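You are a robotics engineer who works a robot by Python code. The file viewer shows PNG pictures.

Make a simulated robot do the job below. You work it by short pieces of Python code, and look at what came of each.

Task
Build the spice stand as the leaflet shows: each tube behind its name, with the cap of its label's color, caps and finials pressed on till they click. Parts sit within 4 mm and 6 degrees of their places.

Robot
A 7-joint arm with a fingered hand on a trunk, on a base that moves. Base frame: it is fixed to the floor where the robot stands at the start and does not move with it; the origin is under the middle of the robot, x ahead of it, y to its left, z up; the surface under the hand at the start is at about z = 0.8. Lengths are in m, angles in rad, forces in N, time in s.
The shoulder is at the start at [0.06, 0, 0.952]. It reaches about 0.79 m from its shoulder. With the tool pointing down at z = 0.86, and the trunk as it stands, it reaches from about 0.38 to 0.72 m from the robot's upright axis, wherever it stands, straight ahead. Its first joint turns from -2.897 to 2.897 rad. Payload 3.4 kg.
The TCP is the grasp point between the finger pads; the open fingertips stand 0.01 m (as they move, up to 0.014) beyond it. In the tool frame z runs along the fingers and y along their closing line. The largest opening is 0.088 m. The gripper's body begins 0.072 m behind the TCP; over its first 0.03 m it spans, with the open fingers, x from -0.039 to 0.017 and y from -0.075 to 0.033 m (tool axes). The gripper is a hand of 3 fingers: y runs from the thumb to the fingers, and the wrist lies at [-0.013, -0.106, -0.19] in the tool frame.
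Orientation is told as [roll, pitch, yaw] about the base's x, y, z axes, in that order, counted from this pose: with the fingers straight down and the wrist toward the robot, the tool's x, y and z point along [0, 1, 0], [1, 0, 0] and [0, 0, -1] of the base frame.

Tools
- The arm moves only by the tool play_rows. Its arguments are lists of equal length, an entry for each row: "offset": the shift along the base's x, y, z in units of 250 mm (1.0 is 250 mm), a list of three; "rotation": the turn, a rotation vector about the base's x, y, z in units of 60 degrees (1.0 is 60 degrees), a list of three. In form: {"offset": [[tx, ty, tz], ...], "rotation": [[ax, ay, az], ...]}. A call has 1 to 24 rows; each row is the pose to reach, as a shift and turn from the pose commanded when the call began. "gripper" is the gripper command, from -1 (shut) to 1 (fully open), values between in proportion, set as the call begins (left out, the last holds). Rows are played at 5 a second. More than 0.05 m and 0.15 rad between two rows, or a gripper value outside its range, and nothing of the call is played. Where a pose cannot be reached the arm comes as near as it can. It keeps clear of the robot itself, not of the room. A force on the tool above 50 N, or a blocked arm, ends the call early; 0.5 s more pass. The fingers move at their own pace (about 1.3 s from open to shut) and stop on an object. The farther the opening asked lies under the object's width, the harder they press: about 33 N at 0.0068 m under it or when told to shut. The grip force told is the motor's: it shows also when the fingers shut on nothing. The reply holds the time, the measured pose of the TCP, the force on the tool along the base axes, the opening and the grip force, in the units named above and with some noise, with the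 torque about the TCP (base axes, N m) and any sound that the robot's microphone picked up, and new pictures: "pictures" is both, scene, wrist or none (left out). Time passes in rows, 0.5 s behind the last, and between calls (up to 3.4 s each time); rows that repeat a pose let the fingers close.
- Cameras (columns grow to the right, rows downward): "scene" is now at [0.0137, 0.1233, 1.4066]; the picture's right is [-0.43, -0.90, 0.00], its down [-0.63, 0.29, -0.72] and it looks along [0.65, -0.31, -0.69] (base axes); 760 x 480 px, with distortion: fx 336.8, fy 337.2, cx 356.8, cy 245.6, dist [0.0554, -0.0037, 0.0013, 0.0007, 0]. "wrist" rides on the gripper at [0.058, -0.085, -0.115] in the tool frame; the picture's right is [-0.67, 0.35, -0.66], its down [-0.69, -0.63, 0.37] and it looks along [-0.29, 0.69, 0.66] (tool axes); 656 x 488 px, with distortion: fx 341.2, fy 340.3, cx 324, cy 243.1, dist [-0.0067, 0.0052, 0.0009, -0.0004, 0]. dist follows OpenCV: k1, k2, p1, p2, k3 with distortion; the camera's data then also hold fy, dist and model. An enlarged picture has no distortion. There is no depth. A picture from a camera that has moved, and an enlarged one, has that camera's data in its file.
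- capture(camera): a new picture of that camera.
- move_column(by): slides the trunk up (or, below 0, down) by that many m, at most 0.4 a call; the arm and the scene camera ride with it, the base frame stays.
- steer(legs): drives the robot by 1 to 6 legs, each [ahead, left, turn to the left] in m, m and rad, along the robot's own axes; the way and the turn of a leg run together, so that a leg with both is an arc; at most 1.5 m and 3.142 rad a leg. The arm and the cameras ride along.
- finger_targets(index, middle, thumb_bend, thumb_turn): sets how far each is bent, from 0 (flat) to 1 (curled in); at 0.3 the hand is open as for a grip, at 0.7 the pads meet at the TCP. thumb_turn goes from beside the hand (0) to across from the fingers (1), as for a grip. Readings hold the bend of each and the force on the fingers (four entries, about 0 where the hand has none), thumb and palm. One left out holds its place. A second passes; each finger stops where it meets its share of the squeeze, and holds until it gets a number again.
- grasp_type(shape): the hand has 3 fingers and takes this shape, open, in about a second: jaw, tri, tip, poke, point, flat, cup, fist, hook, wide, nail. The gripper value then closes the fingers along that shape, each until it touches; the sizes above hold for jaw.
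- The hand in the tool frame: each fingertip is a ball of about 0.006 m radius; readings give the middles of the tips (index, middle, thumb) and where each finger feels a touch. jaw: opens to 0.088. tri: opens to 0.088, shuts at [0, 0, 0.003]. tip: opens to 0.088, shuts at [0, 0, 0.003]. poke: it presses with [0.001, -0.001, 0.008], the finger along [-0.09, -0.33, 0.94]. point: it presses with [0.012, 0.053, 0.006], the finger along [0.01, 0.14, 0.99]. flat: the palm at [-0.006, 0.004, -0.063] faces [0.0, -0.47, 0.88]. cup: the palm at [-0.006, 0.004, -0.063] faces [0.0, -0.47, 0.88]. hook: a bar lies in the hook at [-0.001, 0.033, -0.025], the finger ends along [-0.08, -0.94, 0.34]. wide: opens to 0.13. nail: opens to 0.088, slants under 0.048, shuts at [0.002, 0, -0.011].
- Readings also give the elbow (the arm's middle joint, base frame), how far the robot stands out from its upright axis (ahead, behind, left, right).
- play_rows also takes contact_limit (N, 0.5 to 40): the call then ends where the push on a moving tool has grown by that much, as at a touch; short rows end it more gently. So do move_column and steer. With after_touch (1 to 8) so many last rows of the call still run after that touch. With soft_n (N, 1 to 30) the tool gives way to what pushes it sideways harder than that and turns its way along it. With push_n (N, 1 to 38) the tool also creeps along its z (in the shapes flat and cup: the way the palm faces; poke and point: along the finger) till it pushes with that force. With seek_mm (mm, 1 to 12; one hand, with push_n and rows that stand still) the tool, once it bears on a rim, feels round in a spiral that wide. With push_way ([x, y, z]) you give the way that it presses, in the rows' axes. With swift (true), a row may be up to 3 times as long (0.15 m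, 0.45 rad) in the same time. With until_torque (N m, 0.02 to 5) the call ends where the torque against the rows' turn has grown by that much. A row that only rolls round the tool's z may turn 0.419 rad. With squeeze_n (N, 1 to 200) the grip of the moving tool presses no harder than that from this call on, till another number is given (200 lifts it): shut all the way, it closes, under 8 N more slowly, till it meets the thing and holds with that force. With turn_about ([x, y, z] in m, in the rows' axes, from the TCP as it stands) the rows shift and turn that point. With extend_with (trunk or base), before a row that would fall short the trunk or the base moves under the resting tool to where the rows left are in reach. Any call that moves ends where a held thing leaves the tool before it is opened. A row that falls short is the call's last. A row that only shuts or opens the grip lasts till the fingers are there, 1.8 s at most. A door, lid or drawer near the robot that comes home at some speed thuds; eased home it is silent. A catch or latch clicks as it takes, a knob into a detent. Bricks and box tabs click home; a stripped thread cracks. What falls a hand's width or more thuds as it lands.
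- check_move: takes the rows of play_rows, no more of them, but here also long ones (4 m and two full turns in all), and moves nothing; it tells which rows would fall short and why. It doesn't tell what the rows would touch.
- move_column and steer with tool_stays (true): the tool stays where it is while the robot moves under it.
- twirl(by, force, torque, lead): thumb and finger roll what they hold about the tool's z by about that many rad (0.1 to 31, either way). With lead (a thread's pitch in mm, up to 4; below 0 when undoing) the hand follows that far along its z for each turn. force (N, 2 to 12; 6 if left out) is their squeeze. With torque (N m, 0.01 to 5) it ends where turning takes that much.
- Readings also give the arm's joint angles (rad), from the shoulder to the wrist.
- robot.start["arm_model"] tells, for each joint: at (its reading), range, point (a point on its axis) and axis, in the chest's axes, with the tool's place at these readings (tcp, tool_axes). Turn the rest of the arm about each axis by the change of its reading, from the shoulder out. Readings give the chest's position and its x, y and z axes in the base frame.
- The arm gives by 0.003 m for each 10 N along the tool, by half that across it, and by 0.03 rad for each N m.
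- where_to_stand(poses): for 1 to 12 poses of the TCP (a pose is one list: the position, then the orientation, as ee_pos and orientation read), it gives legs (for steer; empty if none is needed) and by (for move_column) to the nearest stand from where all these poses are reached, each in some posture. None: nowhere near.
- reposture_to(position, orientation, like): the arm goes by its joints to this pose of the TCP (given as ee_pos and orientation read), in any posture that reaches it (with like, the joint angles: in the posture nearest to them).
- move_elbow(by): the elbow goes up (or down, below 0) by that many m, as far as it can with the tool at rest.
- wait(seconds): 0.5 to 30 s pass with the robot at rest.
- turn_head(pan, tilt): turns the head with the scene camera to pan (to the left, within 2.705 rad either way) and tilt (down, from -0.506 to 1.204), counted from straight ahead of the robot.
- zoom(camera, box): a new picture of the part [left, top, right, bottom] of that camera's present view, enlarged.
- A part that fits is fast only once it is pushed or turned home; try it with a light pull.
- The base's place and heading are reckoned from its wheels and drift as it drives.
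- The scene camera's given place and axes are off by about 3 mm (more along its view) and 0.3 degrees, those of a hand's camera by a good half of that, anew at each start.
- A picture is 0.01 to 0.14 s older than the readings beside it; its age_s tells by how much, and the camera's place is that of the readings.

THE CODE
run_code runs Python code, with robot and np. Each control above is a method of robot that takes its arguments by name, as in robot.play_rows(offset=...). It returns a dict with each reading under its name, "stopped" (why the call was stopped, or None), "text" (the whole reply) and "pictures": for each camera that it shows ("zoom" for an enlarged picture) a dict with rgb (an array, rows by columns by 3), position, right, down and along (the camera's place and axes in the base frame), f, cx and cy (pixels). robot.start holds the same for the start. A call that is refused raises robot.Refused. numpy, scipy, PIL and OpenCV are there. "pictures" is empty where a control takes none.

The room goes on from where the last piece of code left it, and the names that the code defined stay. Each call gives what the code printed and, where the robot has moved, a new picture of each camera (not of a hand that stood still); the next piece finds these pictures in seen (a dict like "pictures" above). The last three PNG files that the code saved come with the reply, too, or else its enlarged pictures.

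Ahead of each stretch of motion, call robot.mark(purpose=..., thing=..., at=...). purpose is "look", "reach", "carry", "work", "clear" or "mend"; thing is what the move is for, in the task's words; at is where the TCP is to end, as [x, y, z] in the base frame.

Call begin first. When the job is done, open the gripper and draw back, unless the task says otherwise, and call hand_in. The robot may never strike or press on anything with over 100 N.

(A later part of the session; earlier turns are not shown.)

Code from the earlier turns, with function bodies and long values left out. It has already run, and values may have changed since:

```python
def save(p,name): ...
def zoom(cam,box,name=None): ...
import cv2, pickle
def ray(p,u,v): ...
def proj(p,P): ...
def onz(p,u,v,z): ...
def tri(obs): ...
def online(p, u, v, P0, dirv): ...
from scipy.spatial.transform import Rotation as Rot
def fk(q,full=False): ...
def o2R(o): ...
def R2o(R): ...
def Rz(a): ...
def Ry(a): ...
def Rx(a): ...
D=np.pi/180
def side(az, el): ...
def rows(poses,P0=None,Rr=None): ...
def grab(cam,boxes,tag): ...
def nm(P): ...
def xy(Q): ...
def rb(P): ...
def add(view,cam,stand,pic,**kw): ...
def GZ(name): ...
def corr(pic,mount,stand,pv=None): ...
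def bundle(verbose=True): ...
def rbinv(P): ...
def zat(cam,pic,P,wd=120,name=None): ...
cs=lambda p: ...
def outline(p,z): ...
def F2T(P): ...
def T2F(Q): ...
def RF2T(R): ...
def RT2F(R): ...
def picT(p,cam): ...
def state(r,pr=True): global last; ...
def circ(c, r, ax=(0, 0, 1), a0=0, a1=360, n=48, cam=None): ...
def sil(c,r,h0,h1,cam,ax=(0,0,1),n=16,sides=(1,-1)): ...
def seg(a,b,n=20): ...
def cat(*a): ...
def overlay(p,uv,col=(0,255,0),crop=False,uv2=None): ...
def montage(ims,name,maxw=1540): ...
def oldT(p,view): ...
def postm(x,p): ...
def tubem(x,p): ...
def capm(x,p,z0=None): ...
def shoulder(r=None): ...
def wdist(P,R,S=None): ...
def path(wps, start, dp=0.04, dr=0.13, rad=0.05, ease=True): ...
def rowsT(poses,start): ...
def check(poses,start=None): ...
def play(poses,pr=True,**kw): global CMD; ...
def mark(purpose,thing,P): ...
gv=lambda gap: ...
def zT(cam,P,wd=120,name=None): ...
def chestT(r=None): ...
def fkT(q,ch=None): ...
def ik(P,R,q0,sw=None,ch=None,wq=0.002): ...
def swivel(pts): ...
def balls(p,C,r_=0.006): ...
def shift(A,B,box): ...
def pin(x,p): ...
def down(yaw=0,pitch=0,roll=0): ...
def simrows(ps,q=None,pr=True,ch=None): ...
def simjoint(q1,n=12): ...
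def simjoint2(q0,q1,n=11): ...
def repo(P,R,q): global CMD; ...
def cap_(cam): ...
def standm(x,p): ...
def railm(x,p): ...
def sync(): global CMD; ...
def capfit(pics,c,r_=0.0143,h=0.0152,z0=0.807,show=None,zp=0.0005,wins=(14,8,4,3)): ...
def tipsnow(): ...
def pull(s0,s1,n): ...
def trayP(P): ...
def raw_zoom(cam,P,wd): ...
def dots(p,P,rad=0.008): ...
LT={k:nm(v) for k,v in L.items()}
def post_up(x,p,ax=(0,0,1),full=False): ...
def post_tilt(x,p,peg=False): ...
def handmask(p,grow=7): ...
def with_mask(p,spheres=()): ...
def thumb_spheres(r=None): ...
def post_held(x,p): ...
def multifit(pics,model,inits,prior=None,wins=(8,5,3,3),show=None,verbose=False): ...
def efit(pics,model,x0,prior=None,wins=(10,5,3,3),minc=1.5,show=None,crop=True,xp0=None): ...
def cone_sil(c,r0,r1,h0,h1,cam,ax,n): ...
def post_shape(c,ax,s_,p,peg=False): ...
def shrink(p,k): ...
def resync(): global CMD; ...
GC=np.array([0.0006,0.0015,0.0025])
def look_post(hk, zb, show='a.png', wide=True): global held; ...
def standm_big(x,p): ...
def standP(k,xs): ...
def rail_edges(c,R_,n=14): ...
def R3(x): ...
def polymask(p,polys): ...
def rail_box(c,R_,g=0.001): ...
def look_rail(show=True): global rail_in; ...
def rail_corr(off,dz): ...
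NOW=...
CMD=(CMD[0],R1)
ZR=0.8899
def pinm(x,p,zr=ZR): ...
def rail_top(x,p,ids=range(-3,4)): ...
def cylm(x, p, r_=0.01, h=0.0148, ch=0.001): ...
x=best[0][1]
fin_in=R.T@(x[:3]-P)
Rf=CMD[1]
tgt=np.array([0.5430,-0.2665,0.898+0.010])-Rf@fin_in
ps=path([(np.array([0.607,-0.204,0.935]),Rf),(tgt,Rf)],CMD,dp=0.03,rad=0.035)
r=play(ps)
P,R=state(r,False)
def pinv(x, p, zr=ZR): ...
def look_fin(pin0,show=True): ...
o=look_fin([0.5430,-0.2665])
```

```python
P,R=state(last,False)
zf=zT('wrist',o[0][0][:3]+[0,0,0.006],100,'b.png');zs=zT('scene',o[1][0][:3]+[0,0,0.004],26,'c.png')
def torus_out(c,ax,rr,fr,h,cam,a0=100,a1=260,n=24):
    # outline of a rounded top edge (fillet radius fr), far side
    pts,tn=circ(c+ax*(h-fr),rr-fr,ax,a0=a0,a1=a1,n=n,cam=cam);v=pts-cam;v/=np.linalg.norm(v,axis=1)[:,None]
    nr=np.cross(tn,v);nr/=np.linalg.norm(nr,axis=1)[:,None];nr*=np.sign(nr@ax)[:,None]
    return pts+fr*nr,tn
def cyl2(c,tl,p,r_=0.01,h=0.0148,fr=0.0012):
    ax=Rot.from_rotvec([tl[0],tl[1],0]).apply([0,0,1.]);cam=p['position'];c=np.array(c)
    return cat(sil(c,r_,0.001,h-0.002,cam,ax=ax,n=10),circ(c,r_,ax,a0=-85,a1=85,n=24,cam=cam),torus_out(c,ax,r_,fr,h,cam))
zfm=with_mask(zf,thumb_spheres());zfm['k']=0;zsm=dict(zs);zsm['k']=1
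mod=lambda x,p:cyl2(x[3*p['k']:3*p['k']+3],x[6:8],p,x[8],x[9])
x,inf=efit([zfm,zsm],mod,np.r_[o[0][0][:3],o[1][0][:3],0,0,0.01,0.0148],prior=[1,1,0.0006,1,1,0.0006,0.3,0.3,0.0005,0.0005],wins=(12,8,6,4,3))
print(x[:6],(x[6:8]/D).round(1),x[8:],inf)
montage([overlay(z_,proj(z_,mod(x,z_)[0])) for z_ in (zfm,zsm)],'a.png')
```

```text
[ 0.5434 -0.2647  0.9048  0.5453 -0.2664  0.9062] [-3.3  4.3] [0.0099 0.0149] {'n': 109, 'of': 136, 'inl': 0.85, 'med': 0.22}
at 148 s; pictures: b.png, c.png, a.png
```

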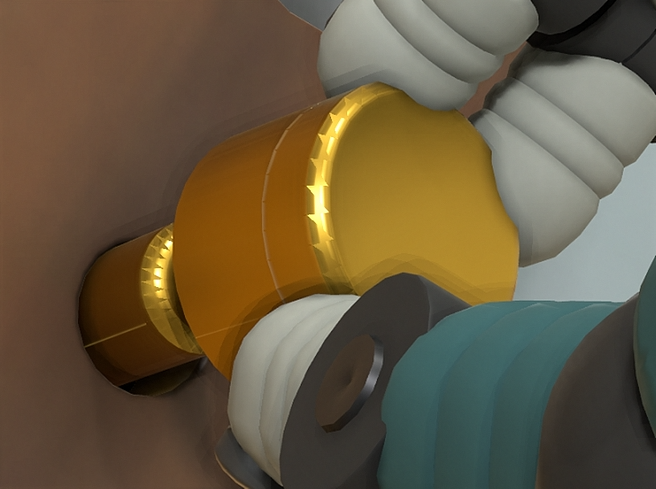

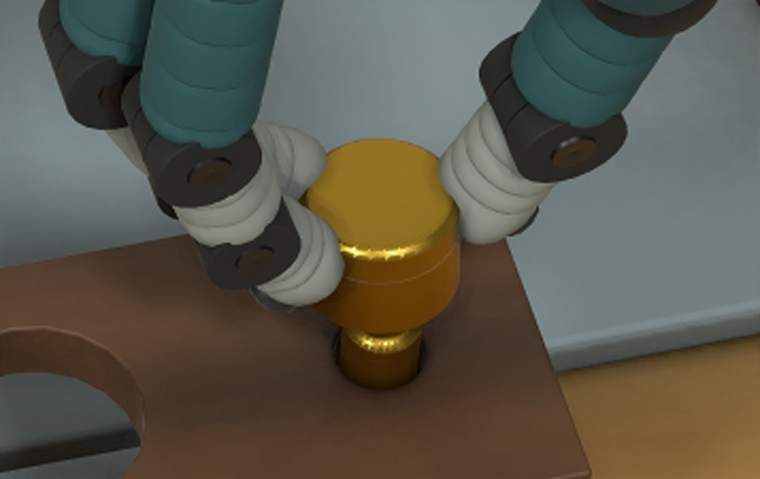

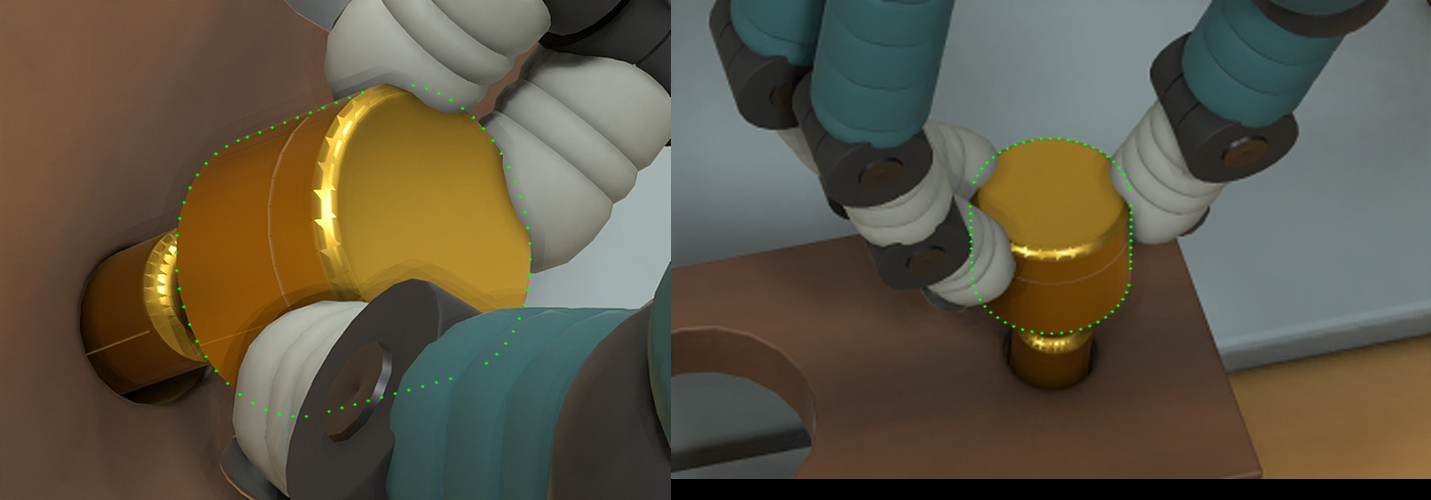

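```python
P,R=state(last,False)
fb=x[:3].copy()   # bottom centre by wrist camera
arm=fb-P
dR=Rot.from_rotvec([-x[6],-x[7],0]).as_matrix()
Rf2=dR@CMD[1]
P2=CMD[0]+arm-dR@arm+np.array([-0.0014,-0.0007,-0.0045])
fin_in=R.T@arm
print(P2,(R2o(Rf2)/D).round(1))
mark('carry','finial',P2)
r=play(path([(P2,Rf2)],CMD,dp=0.004,dr=0.06))
def look_fin2(pin0,x0=None,tl=(0,0)):
    P,R=state(last,False);c0=P+R@fin_in
    zf=with_mask(zT('wrist',c0+[0,0,0.004],110),thumb_spheres());zf['k']=0;zs=zT('scene',c0+[0.002,-0.0017,0.003],28);zs['k']=1
    mod=lambda x,p:cyl2(x[3*p['k']:3*p['k']+3],x[6:8],p,0.01,0.0149)
    x,inf=efit([zf,zs],mod,np.r_[c0,c0+[0.0019,-0.0017,0.001],tl],prior=[1,1,0.0006,1,1,0.0006,0.3,0.3],wins=(18,12,8,6,4,3))
    print('fin',x[:6],(x[6:8]/D).round(1),inf);ims=[]
    for z_,d in ((zf,[0,0]),(zs,[0.0026,-0.0018])):
        pm=lambda y,p:cat(sil([y[0],y[1],ZR],0.005,0.0,0.004,p['position'],n=8),circ([y[0],y[1],ZR+0.0068],0.005,a0=-60,a1=60,n=10,cam=p['position']))
        y,i2=efit([z_],pm,np.array(pin0)+d,wins=(16,10,6,4,3));k=z_['k']
        print(' pin',y,i2,'pin-fin mm',((y-x[3*k:3*k+2])*1000).round(1))
        ims.append(overlay(z_,proj(z_,mod(x,z_)[0]),uv2=proj(z_,pm(y,z_)[0])))
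    montage(ims,'a.png');return x
x=look_fin2([0.5419,-0.2654])
```

```text
[ 0.543  -0.2692  0.9197] [-4.5 -3.2 92.1]
t 149.5 TCP [ 0.5425 -0.2688  0.9192] rpy [-4.4 -3.4 92.1] F [0.1, 1.0, -0.7] M [-0.01, 0.01, -0.02] gap 0.0101 grip 20.4 stopped None
  q [1.3, 1.449, 1.82, 1.984, -0.846, 1.251, -0.951] elbow [ 0.297 -0.559  1.042] chest [ 0.1339 -0.3216  1.0015] hd -0.07
   {'touch': [[0.0062, 0.01, 0.0025], [-0.004, 0.0101, 0.005], [-0.0005, -0.0077, 0.0031]], "joints allow a turn about the tool's z of": [5.236, -2.269]}
  off cmd mm [-0.5  0.4 -0.5] deg [ 0.26  0.11 -0.03]
fin [ 0.5416 -0.2657  0.903   0.5438 -0.2679  0.9025] [ 0.3 -0.7] {'n': 101, 'of': 136, 'inl': 0.88, 'med': 0.39}
 pin [ 0.5417 -0.2654] {'n': 20, 'of': 26, 'inl': 0.85, 'med': 0.19} pin-fin mm [0.  0.3]
 pin [ 0.5431 -0.2668] {'n': 22, 'of': 26, 'inl': 0.91, 'med': 0.32} pin-fin mm [-0.7  1.1]
at 150 s; pictures: scene, wrist, a.png
```

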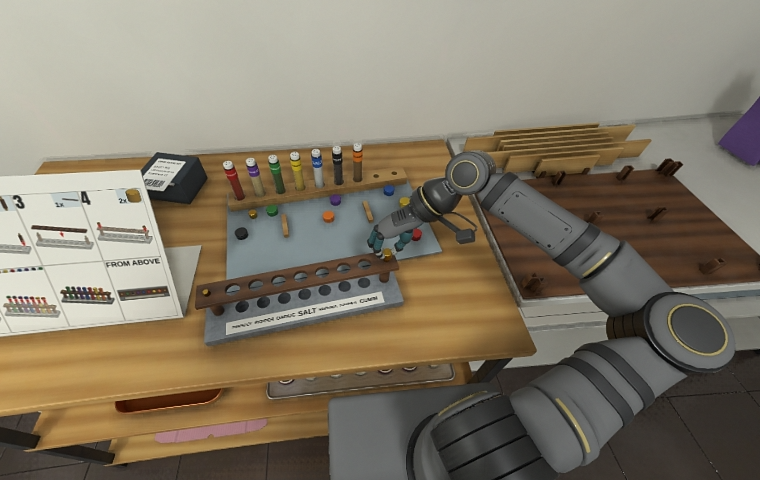

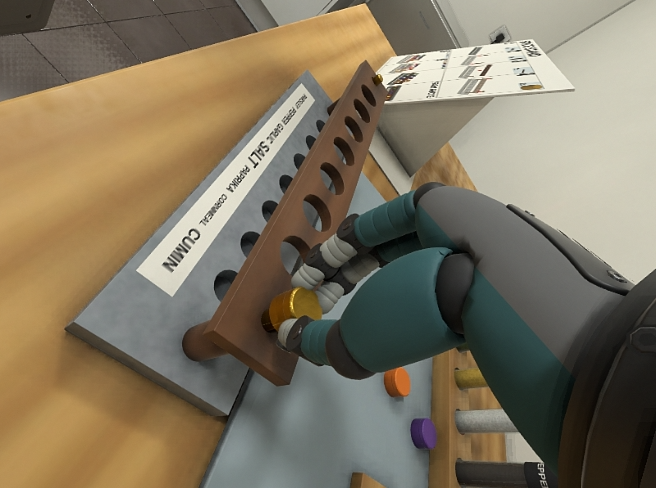

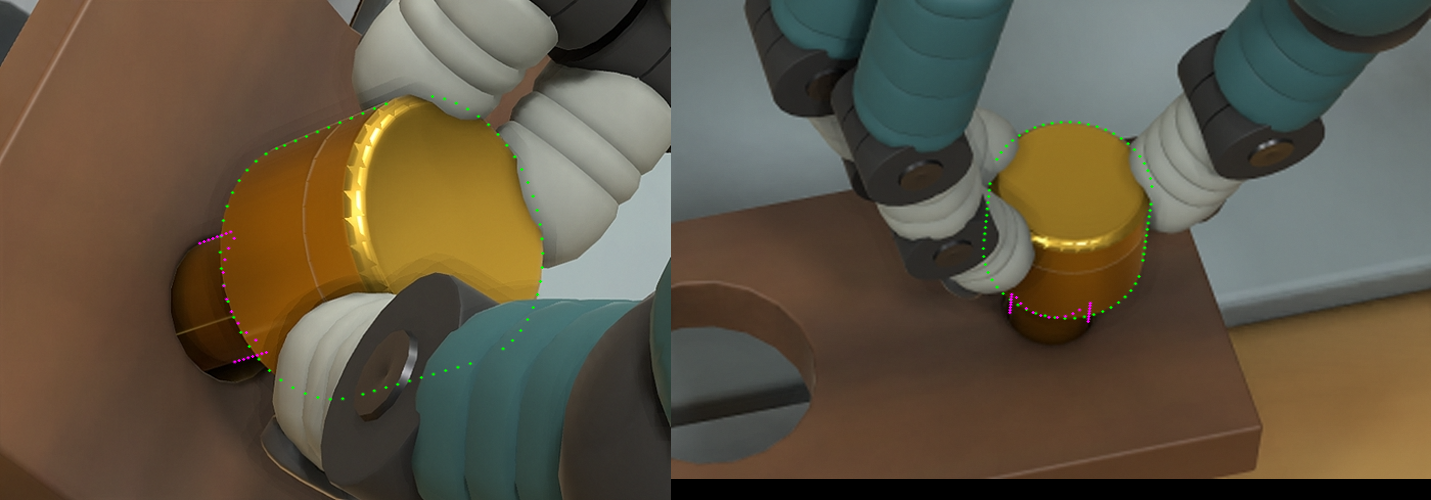

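```python
P0=CMD[0]+[0,0.0005,0];Rc=CMD[1]
mark('work','finial',P0+[0,0,-0.013])
ps=[(P0+[0,0,-0.002*i],Rc) for i in range(1,8)]
r=play(ps,contact_limit=6)
print(r['text'])
P,R=state(r,False)
zf=zT('wrist',P+[0,0,-0.012],110,'a.png');zs=zT('scene',P+[0,0,-0.012],30,'b.png')
```

```text
t 151.2 TCP [ 0.5423 -0.2692  0.907 ] rpy [-4.4 -3.4 92.1] F [0.3, -0.2, 3.7] M [0.03, 0.03, -0.01] gap 0.0101 grip 20.1 stopped None
  q [1.306, 1.461, 1.791, 2.002, -0.864, 1.229, -0.96] elbow [ 0.293 -0.563  1.037] chest [ 0.1337 -0.3216  1.0016] hd -0.08
   {'touch': [[0.0061, 0.0094, 0.0026], [-0.0035, 0.0103, 0.0044], [-0.0001, -0.0082, 0.003]], "joints allow a turn about the tool's z of": [5.236, -2.443], 'heard': 'snap'}
  off cmd mm [-0.7 -0.5  1.3] deg [ 0.26  0.11 -0.03]
t: 151.2
ee_pos: [0.5683, -0.2133, 0.907]
orientation: [-0.076, -0.06, 1.709]
force: [0.3, -0.2, 3.7]
moment: [0.03, 0.03, -0.01]
finger_gap: 0.0101
finger_force: 20.1
shape: tri
bend: [0.64, 0.65, 0.66, 1.0]
finger forces: [9.5, 15.0, 0.0, 0.0, 20.5, 0.1]
fingertips: [[0.0082, 0.0135, 0.0025], [-0.0059, 0.0122, 0.003], [-0.0002, -0.0121, 0.0031]]
touch: [[0.0061, 0.0094, 0.0026], [-0.0035, 0.0103, 0.0044], [-0.0001, -0.0082, 0.003]]
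joint angles: [1.306, 1.461, 1.791, 2.002, -0.864, 1.229, -0.96]
elbow: [0.3505, -0.5304, 1.0374]
joints allow a turn about the tool's z of: [5.236, -2.443]
trunk travel left (down, up): [-0.476, 0.114]
robot x, y, heading: [0.1685, -0.31, 0.104]
stands out: [0.464, 0.256, 0.271, 0.306]
chest position: [0.1672, -0.3069, 1.0016]
chest axes: [[0.995, 0.1002, 0.0004], [-0.1002, 0.995, 0.0], [-0.0004, 0.0, 1.0]]
head pan, tilt: [-0.099, 0.899]
heard: snap
at 151 s; pictures: scene, wrist, a.png, b.png
```

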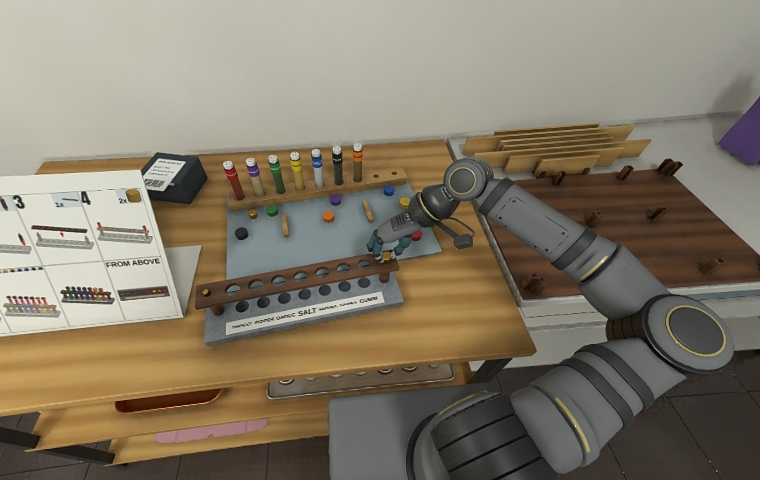

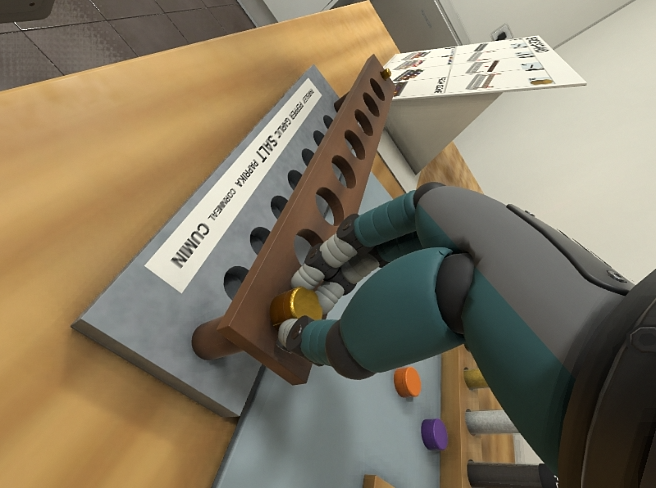

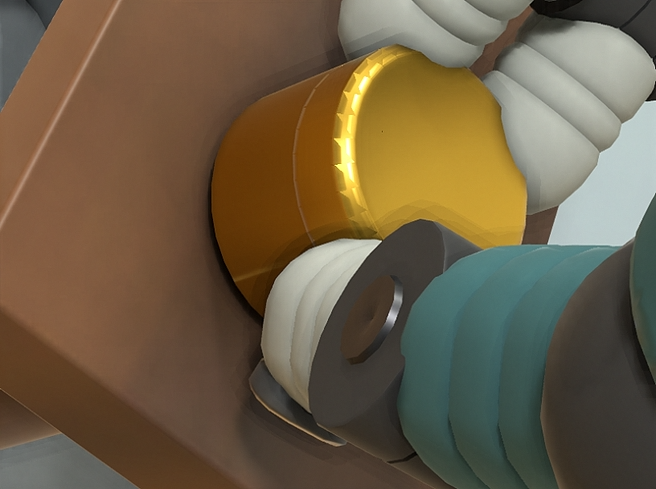

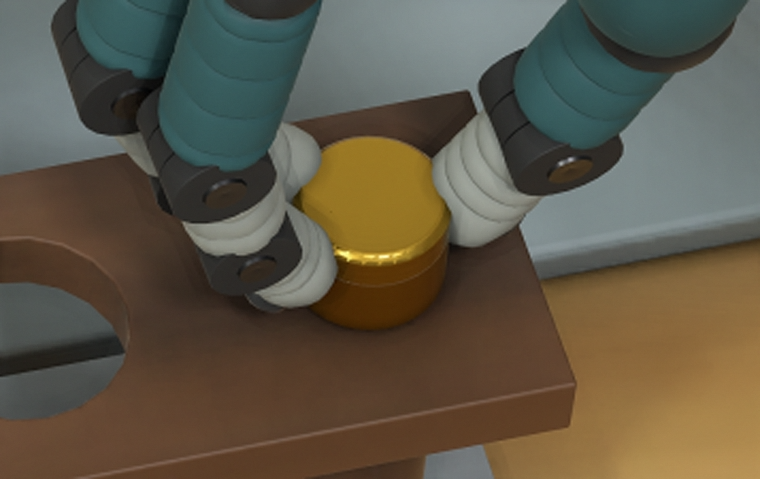

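```python
Pseat=CMD[0].copy();Rc=CMD[1];zf0,zs0=zf,zs
mark('work','finial',Pseat+[0,0,0.0035])
r=play([(Pseat+[0,0,0.002],Rc),(Pseat+[0,0,0.0035],Rc)],contact_limit=8)
zf=zT('wrist',P+[0,0,-0.012],110,'a.png');zs=zT('scene',P+[0,0,-0.012],30,'b.png')
```

```text
t 152.2 TCP [ 0.5417 -0.2689  0.9097] rpy [-4.4 -3.3 92.1] F [-0.2, 0.7, -0.4] M [0.03, 0.01, 0.01] gap 0.0099 grip 20.1 stopped None
  q [1.307, 1.459, 1.794, 2.002, -0.86, 1.23, -0.96] elbow [ 0.293 -0.563  1.041] chest [ 0.134  -0.3215  1.0015] hd -0.07
   {'touch': [[0.0064, 0.01, 0.0025], [-0.0009, 0.0086, 0.0063], [0.0016, -0.0086, 0.003]], "joints allow a turn about the tool's z of": [5.236, -2.443]}
  off cmd mm [-1.3 -0.1  0.5] deg [ 0.15  0.11 -0.03]
at 152 s; pictures: scene, wrist, a.png, b.png
```

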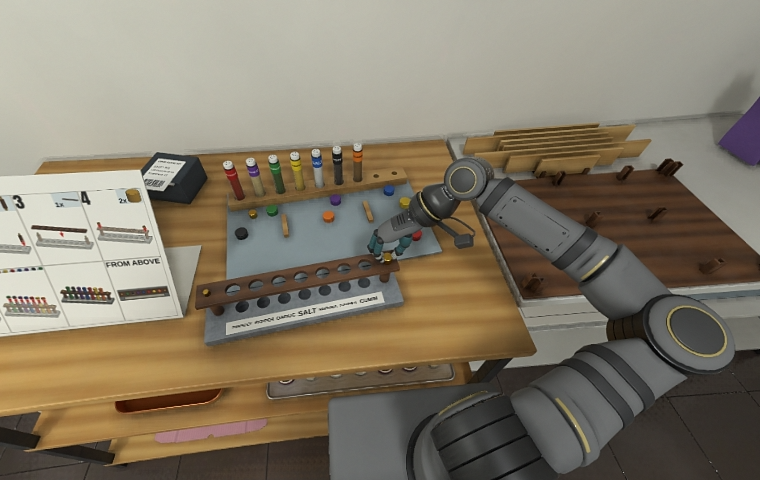

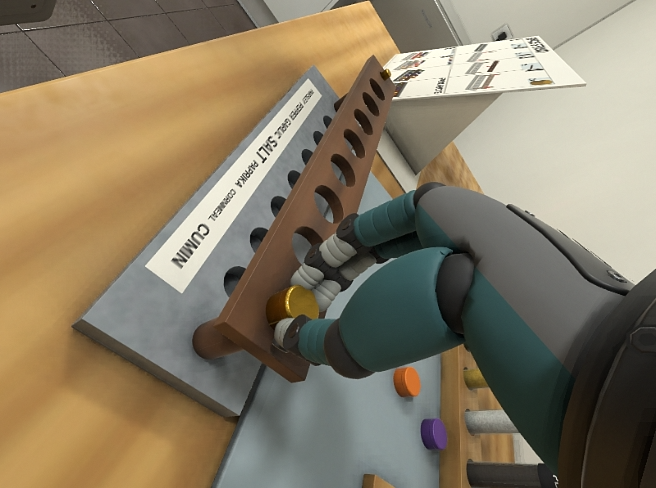

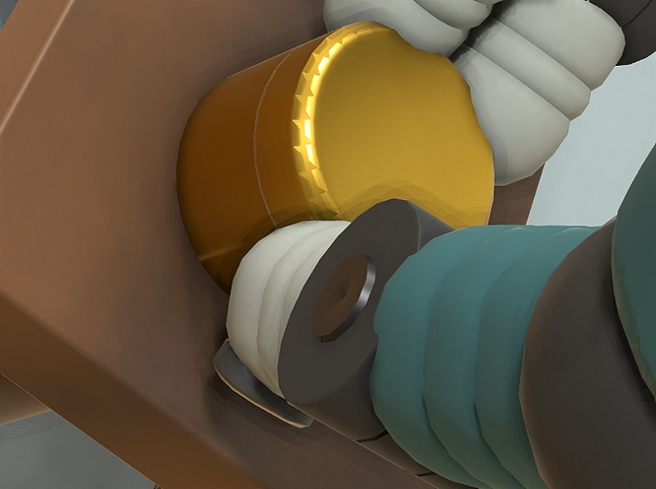

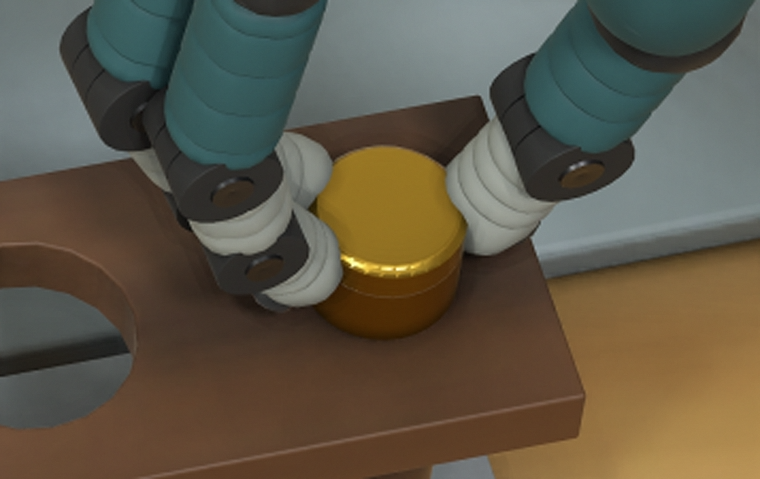

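```python
mark('work','finial',Pseat+[0.0007,0,0.0005])
r=play([(Pseat+[0.0007,0,0.0005],Rc)])
Pup=np.array([0.555,-0.268,0.965]);Rup=down(84,0)
mark('clear','finial',Pup)
ps=[CMD,CMD]+path([(CMD[0]+[0,0,0.02],Rc),(Pup,Rup)],CMD,dp=0.025,rad=0.015)
r=play(ps,gripper=gv(0.034))
zs=zT('scene',LT['b_R']+[0,0.0,0.045],70,'b.png')
```

```text
t 152.6 TCP [ 0.5427 -0.2686  0.9075] rpy [-4.4 -3.4 92.1] F [0.9, 0.2, 2.3] M [0.01, -0.01, -0.03] gap 0.01 grip 20.2 stopped None
  q [1.306, 1.461, 1.789, 2.0, -0.864, 1.227, -0.962] elbow [ 0.292 -0.564  1.038] chest [ 0.1339 -0.3215  1.0016] hd -0.08
   {'touch': [[0.0079, 0.01, 0.0034], [-0.0003, 0.0088, 0.0063], [0.0023, -0.0089, 0.0039]], "joints allow a turn about the tool's z of": [5.236, -2.443]}
  off cmd mm [-0.9  0.2  1.3] deg [ 0.26  0.11 -0.03]
t 155.5 TCP [ 0.5549 -0.2684  0.9659] rpy [ 0.  -0.3 84. ] F [-0.1, 0.6, -0.3] M [-0.03, 0.01, -0.01] gap 0.0342 grip 0.0 stopped None
  q [1.237, 1.319, 1.878, 1.871, -0.787, 1.3, -0.773] elbow [ 0.309 -0.544  1.079] chest [ 0.134  -0.3215  1.0046] hd -0.08
   {"joints allow a turn about the tool's z of": [4.538, -2.094]}
  off cmd mm [-0.1 -0.4  0.9] deg [ 0.28 -0.03 -0.04]
at 156 s; pictures: scene, wrist, b.png
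```

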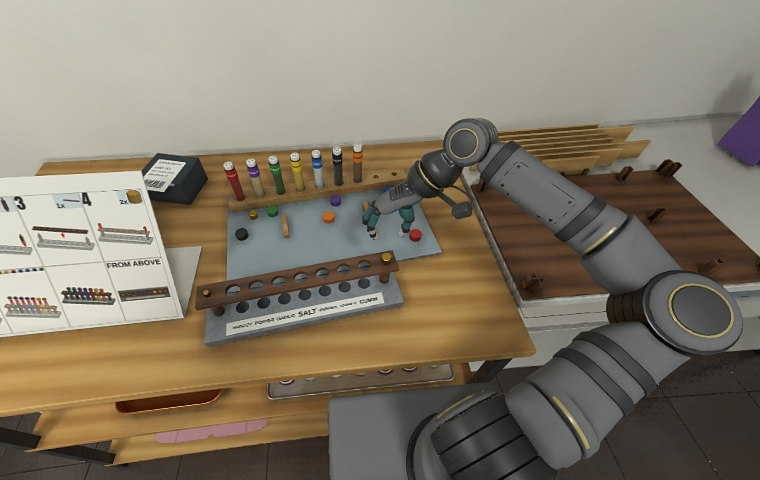

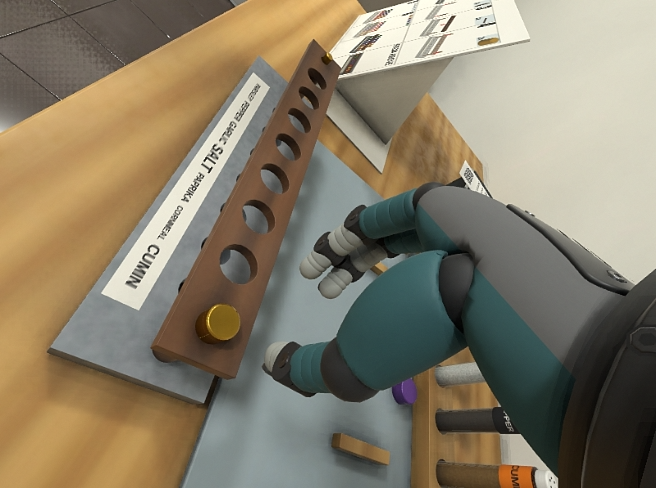

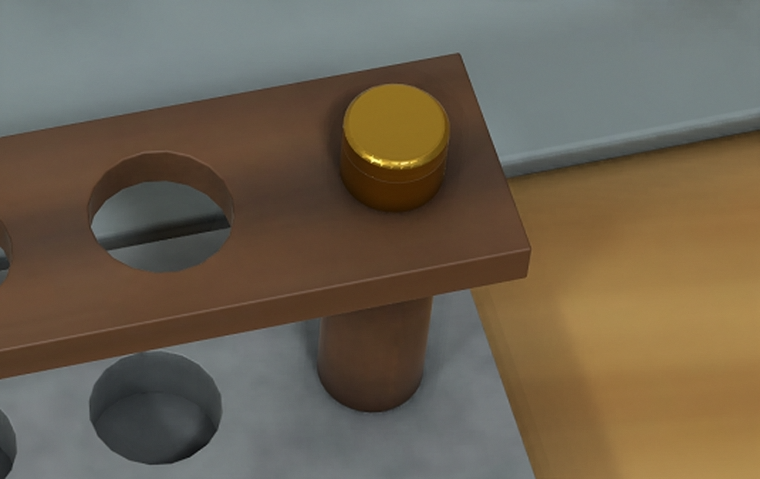

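```python
mark('reach','finial',CMD[0]+[0,0.15,0])
r=robot.steer(legs=[[0,0.15,0]]);CMD=(state(r)[0],CMD[1]);resync();print(r['robot x, y, heading'],shoulder())
zs=zT('scene',[0.78,0.02,0.84],110,'b.png')
```

```text
t 157.1 TCP [ 0.5554 -0.116   0.9658] rpy [-0.1  0.1 84. ] F [0.4, -0.2, 1.1] M [-0.02, 0.01, -0.02] gap 0.0342 grip 0.1 stopped None
  q [1.237, 1.316, 1.88, 1.873, -0.789, 1.302, -0.771] elbow [ 0.305 -0.396  1.079] chest [ 0.1337 -0.1706  1.004 ] hd -0.12
resync mm [-0.6 -1.9 -0.6]
[0.1534, -0.159, 0.1] [ 0.1942 -0.1711  1.0043]
at 157 s; pictures: scene, wrist, b.png
```

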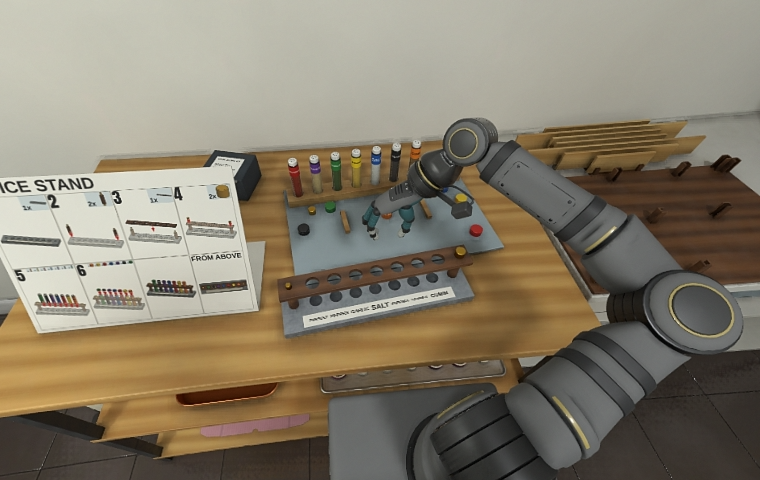

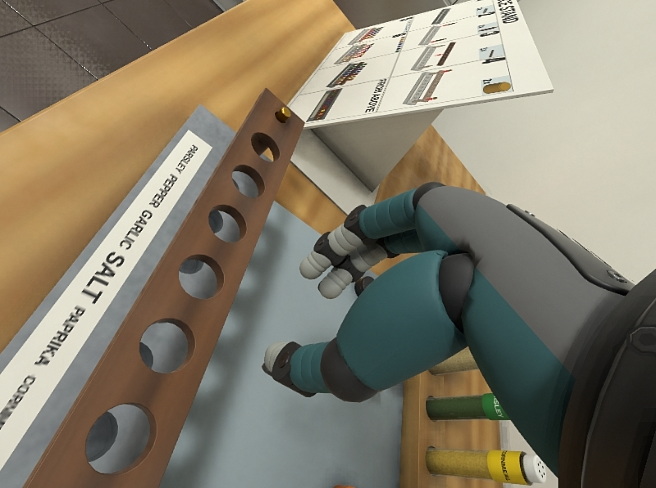

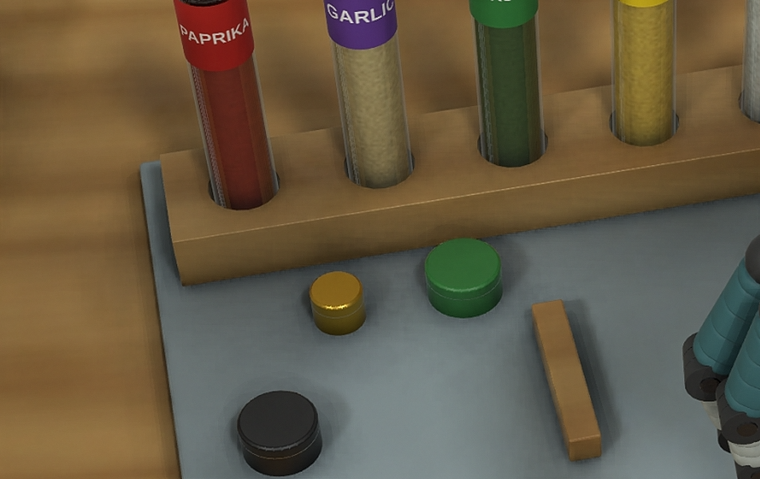

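```python
ims=[];SC={}
def capm2(x,p,r_,h): return cyl2([x[0],x[1],x[2]],[0,0],p,r_,h)
for k,c0,r_,h in (('f_L',[0.769,0.039],0.01,0.0149),('green',[0.779,-0.010],0.0143,0.0152),('black',[0.709,0.061],0.0143,0.0152)):
    z_=zT('scene',np.r_[c0,0.814],40)
    x,inf=efit([z_],lambda x,p:capm2(x,p,r_,h),np.r_[c0,0.8068],prior=[1,1,0.0002],wins=(30,20,12,8,4,3));print(k,x,inf);SC[k]=x[:2]
    ims.append(overlay(z_,proj(z_,capm2(x,z_,r_,h)[0]),crop=True))
print(NOW.keys())
for k in ('cumin','pepper','salt','cornmeal','parsley','garlic','paprika'):
    kk=[a for a in NOW if k in a][0]
    z_=zT('scene',np.r_[NOW[kk][:2],0.91],50)
    x,inf=efit([z_],tubem,np.r_[NOW[kk][:2],0.898,0.927,0.938,0.0126,0.01,0.928],prior=[1,1,0.0003,0.0003,0.0003,0.0002,0.0002,0.0005],wins=(30,20,12,8,4,3));print(k,x,inf);SC[k]=x[:2]
    ims.append(cv2.resize(overlay(z_,proj(z_,tubem(x,z_)[0]),crop=True),None,fx=0.6,fy=0.6))
montage(ims,'a.png')
zr=zT('scene',[0.523,-0.094,0.89],200)
x,inf=efit([zr],rail_top,[0.5228,-0.094,7.16*D,ZR],prior=[1,1,1,0.0002],wins=(10,6,4,3));print('rail scene',x[:2],x[2]/D,x[3],inf)
zw=[with_mask(picT(zoom('wrist',b),'wrist')) for b in ([180,80,340,260],[60,240,300,488])]
x,inf=efit(zw,rail_top,[0.5228,-0.094,7.16*D,ZR],prior=[1,1,1,0.002],wins=(20,10,6,4,3),show='b.png');print('rail wrist',x[:2],x[2]/D,x[3],inf)
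```

```text
f_L [0.7757 0.0388 0.8067] {'n': 68, 'of': 68, 'inl': 0.96, 'med': 0.53}
green [ 0.7841 -0.0092  0.8068] {'n': 68, 'of': 68, 'inl': 0.79, 'med': 0.53}
black [0.7125 0.0606 0.8068] {'n': 67, 'of': 68, 'inl': 0.87, 'med': 0.46}
dict_keys(['c_black', 'c_blue', 'c_green', 'c_orange', 'c_purple', 'c_red', 'c_yellow', 'f_L', 'f_R', 't_cornmeal', 't_cumin', 't_garlic', 't_paprika', 't_parsley', 't_pepper', 't_salt'])
cumin [ 0.8655 -0.2404  0.8976  0.9267  0.9385  0.0126  0.0103  0.9286] {'n': 74, 'of': 74, 'inl': 1.0, 'med': 0.17}
pepper [ 0.8596 -0.1882  0.8973  0.9275  0.9381  0.0127  0.0103  0.9283] {'n': 74, 'of': 74, 'inl': 0.95, 'med': 0.19}
salt [ 0.8523 -0.1361  0.8977  0.9266  0.9385  0.0126  0.0102  0.9285] {'n': 74, 'of': 74, 'inl': 0.99, 'med': 0.2}
cornmeal [ 0.8458 -0.0843  0.8976  0.9267  0.9385  0.0126  0.0103  0.9286] {'n': 74, 'of': 74, 'inl': 0.99, 'med': 0.2}
parsley [ 0.8393 -0.0323  0.8976  0.9267  0.9385  0.0126  0.0103  0.9286] {'n': 74, 'of': 74, 'inl': 0.95, 'med': 0.16}
garlic [0.8327 0.0199 0.8977 0.9267 0.9385 0.0126 0.0103 0.9286] {'n': 74, 'of': 74, 'inl': 0.99, 'med': 0.17}
paprika [0.8261 0.0718 0.8977 0.9267 0.9385 0.0126 0.0103 0.9286] {'n': 74, 'of': 74, 'inl': 1.0, 'med': 0.15}
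rail scene [ 0.5227 -0.0935] 7.019374743844707 0.8896917250521531 {'n': 224, 'of': 224, 'inl': 0.97, 'med': 0.18}
rail wrist [ 0.5209 -0.0922] 7.094791846148677 0.8889196452574787 {'n': 201, 'of': 448, 'inl': 0.9, 'med': 0.36}
at 157 s; pictures: a.png, b.png
```

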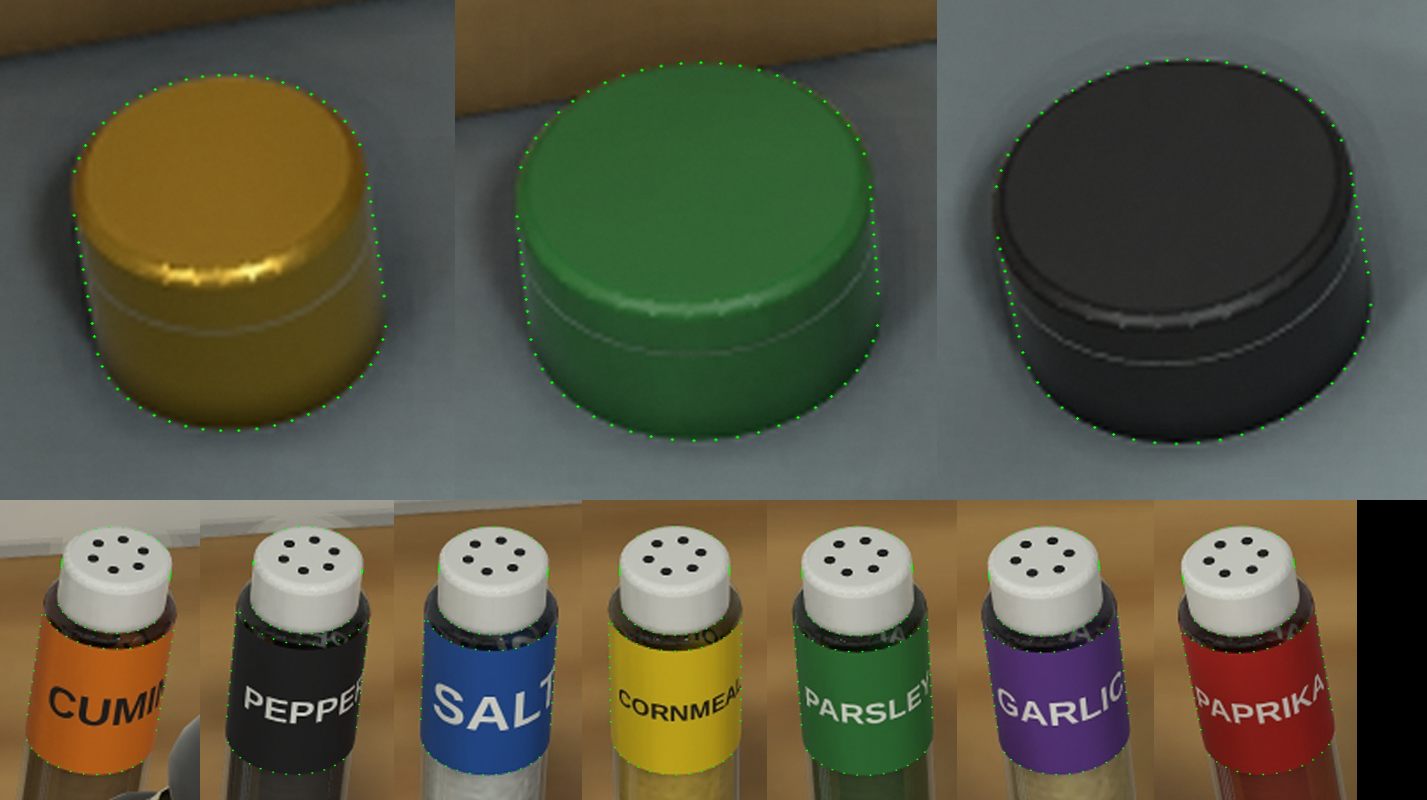

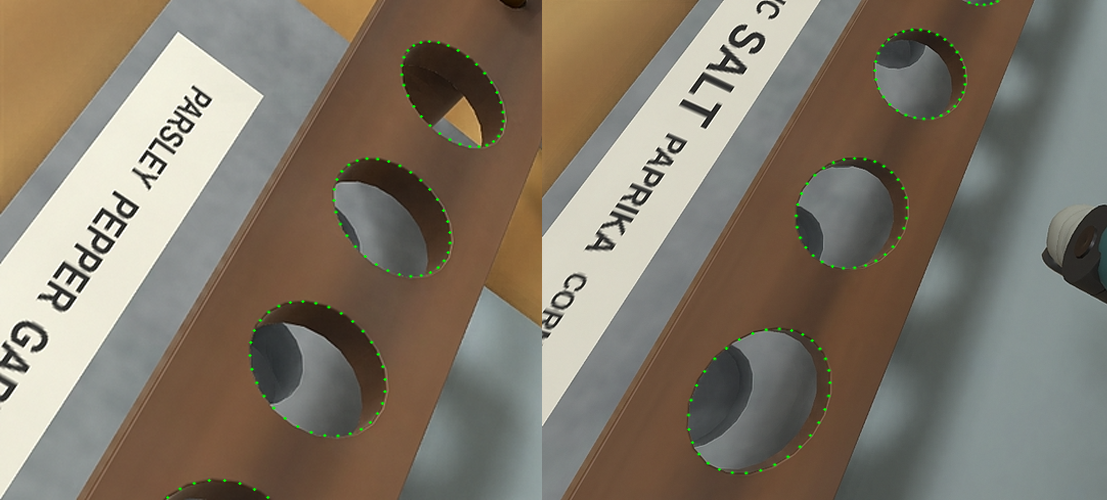

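```python
print(last['fingertips'])
zs=zT('scene',[0.78,0.02,0.84],110)
for uv in ((184,286),(700,200)): print('rack foot',onz(zs,*uv,0.8067))
Rg=down(90,0,-13)
G=np.r_[SC['f_L']+[-0.002,0],0.8068+0.0112]
Pg=G-Rg@GC
print(Pg,wdist(Pg,Rg))
pre=Pg+[-0.008,0,0.04]
print(wdist(pre,Rg))
ps=path([(np.array([0.70,0.0,0.93]),Rg),(pre,Rg)],CMD,dp=0.04,rad=0.06)
qs=simrows(ps+path([(Pg,Rg)],ps[-1],dp=0.02));check(ps+[(Pg,Rg)])
```

```text
[[0.0071, 0.0235, 0.0029], [-0.0074, 0.0236, 0.0035], [-0.0004, -0.0237, 0.0022]]
rack foot [0.7979 0.098  0.8067]
rack foot [ 0.8249 -0.1047  0.8067]
[0.7737 0.0373 0.8206] 0.558663870239115
0.5525594109205956
[ 0.57  -0.106  0.962] [ 1.17  1.31  1.85  1.83 -0.81  1.28 -0.78] elb [ 0.32  -0.389  1.08 ] sw -85 err 0.0
[ 0.6   -0.081  0.954] [ 1.05  1.31  1.8   1.74 -0.86  1.23 -0.81] elb [ 0.347 -0.371  1.08 ] sw -85 err 0.0
[ 0.63  -0.057  0.947] [ 0.92  1.31  1.76  1.64 -0.91  1.19 -0.84] elb [ 0.372 -0.35   1.078] sw -84 err 0.0
[ 0.66  -0.032  0.94 ] [ 0.79  1.32  1.71  1.52 -0.95  1.16 -0.88] elb [ 0.395 -0.326  1.074] sw -84 err 0.0
[ 0.69  -0.009  0.928] [ 0.66  1.34  1.67  1.38 -1.    1.13 -0.94] elb [ 0.415 -0.299  1.067] sw -85 err 0.0
[0.717 0.009 0.91 ] [ 0.53  1.38  1.63  1.23 -1.02  1.12 -1.01] elb [ 0.431 -0.272  1.056] sw -86 err 0.0
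[0.742 0.024 0.886] [ 0.4   1.43  1.6   1.05 -1.04  1.12 -1.08] elb [ 0.444 -0.241  1.042] sw -87 err 0.0
[0.758 0.033 0.869] [ 0.3   1.47  1.58  0.89 -1.04  1.13 -1.15] elb [ 0.451 -0.217  1.031] sw -88 err 0.0
[0.766 0.037 0.861] [ 0.25  1.49  1.58  0.8  -1.04  1.14 -1.18] elb [ 0.454 -0.203  1.026] sw -88 err 0.0
[0.767 0.037 0.852] [ 0.24  1.5   1.58  0.79 -1.04  1.13 -1.2 ] elb [ 0.454 -0.201  1.022] sw -89 err 0.0
[0.771 0.037 0.836] [ 0.23  1.53  1.57  0.76 -1.05  1.12 -1.23] elb [ 0.455 -0.197  1.014] sw -89 err 0.0
[0.773 0.037 0.825] [ 0.21  1.55  1.57  0.73 -1.05  1.11 -1.25] elb [ 0.456 -0.193  1.009] sw -89 err 0.0
[0.774 0.037 0.821] [ 0.21  1.56  1.57  0.72 -1.05  1.11 -1.26] elb [ 0.456 -0.191  1.007] sw -89 err 0.0
check: every row is in reach
at 157 s; pictures: scene, wrist, 559_zoom.png
```

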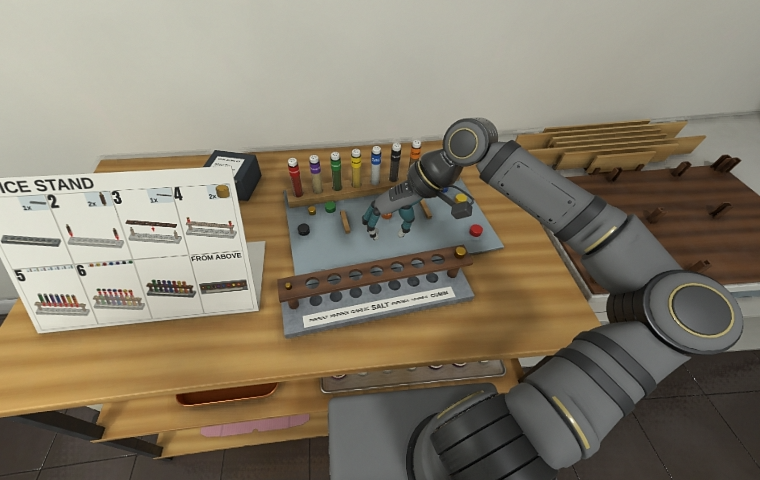

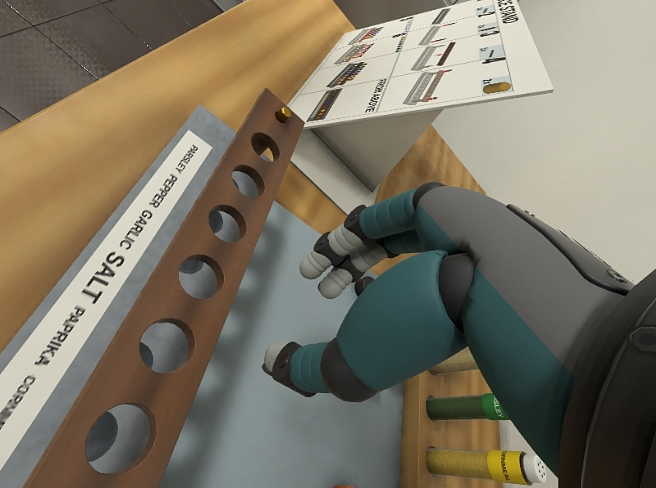

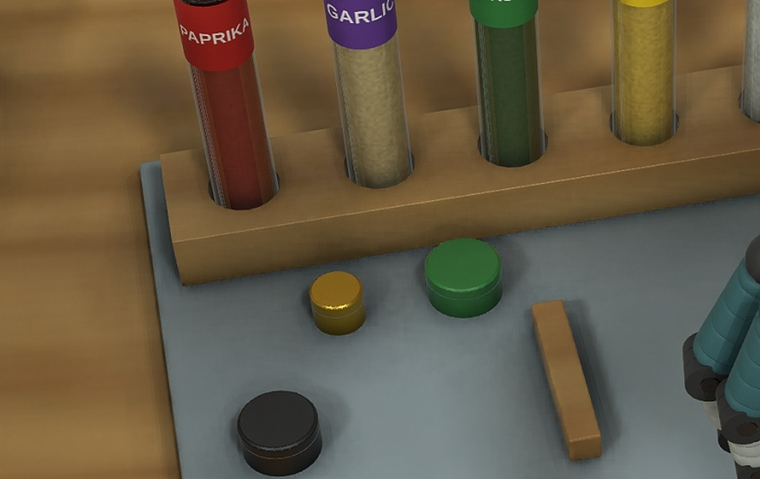

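```python
Rg=down(83,0,-10)
G=np.r_[SC['f_L']+[-0.002,0.002],0.8068+0.0112]
Pg=G-Rg@GC
pre=Pg+[-0.005,0,0.035]
print(Pg,wdist(Pg,Rg),wdist(pre,Rg))
ps=path([(np.array([0.71,0.01,0.925]),Rg),(pre,Rg)],CMD,dp=0.04,rad=0.06)
t=check(ps+[(Pg,Rg)])
if 'every row is in reach' in t:
    mark('reach','finial',Pg)
    r=play(ps,gripper=gv(0.030))
    P,R=state(r,False)
    zf=zT('wrist',np.r_[SC['f_L'],0.814],160,'a.png');zs=zT('scene',P+[0,0,-0.01],90,'b.png')
```

```text
[0.7737 0.0392 0.8206] 0.5568123360809668 0.5533688894664209
check: every row is in reach
t 159.7 TCP [0.769  0.0406 0.855 ] rpy [-9.9 -0.2 83. ] F [-0.7, 0.8, -0.2] M [0.02, -0.01, 0.01] gap 0.0322 grip 0.0 stopped None
  q [0.232, 1.459, 1.501, 0.791, -0.993, 1.091, -1.056] elbow [ 0.454 -0.198  1.034] chest [ 0.1342 -0.1704  1.004 ] hd -0.11
   {"joints allow a turn about the tool's z of": [2.443, -0.175]}
  off cmd mm [ 0.3  1.3 -0.6] deg [0.18 0.07 0.04]
at 160 s; pictures: scene, wrist, a.png, b.png
```

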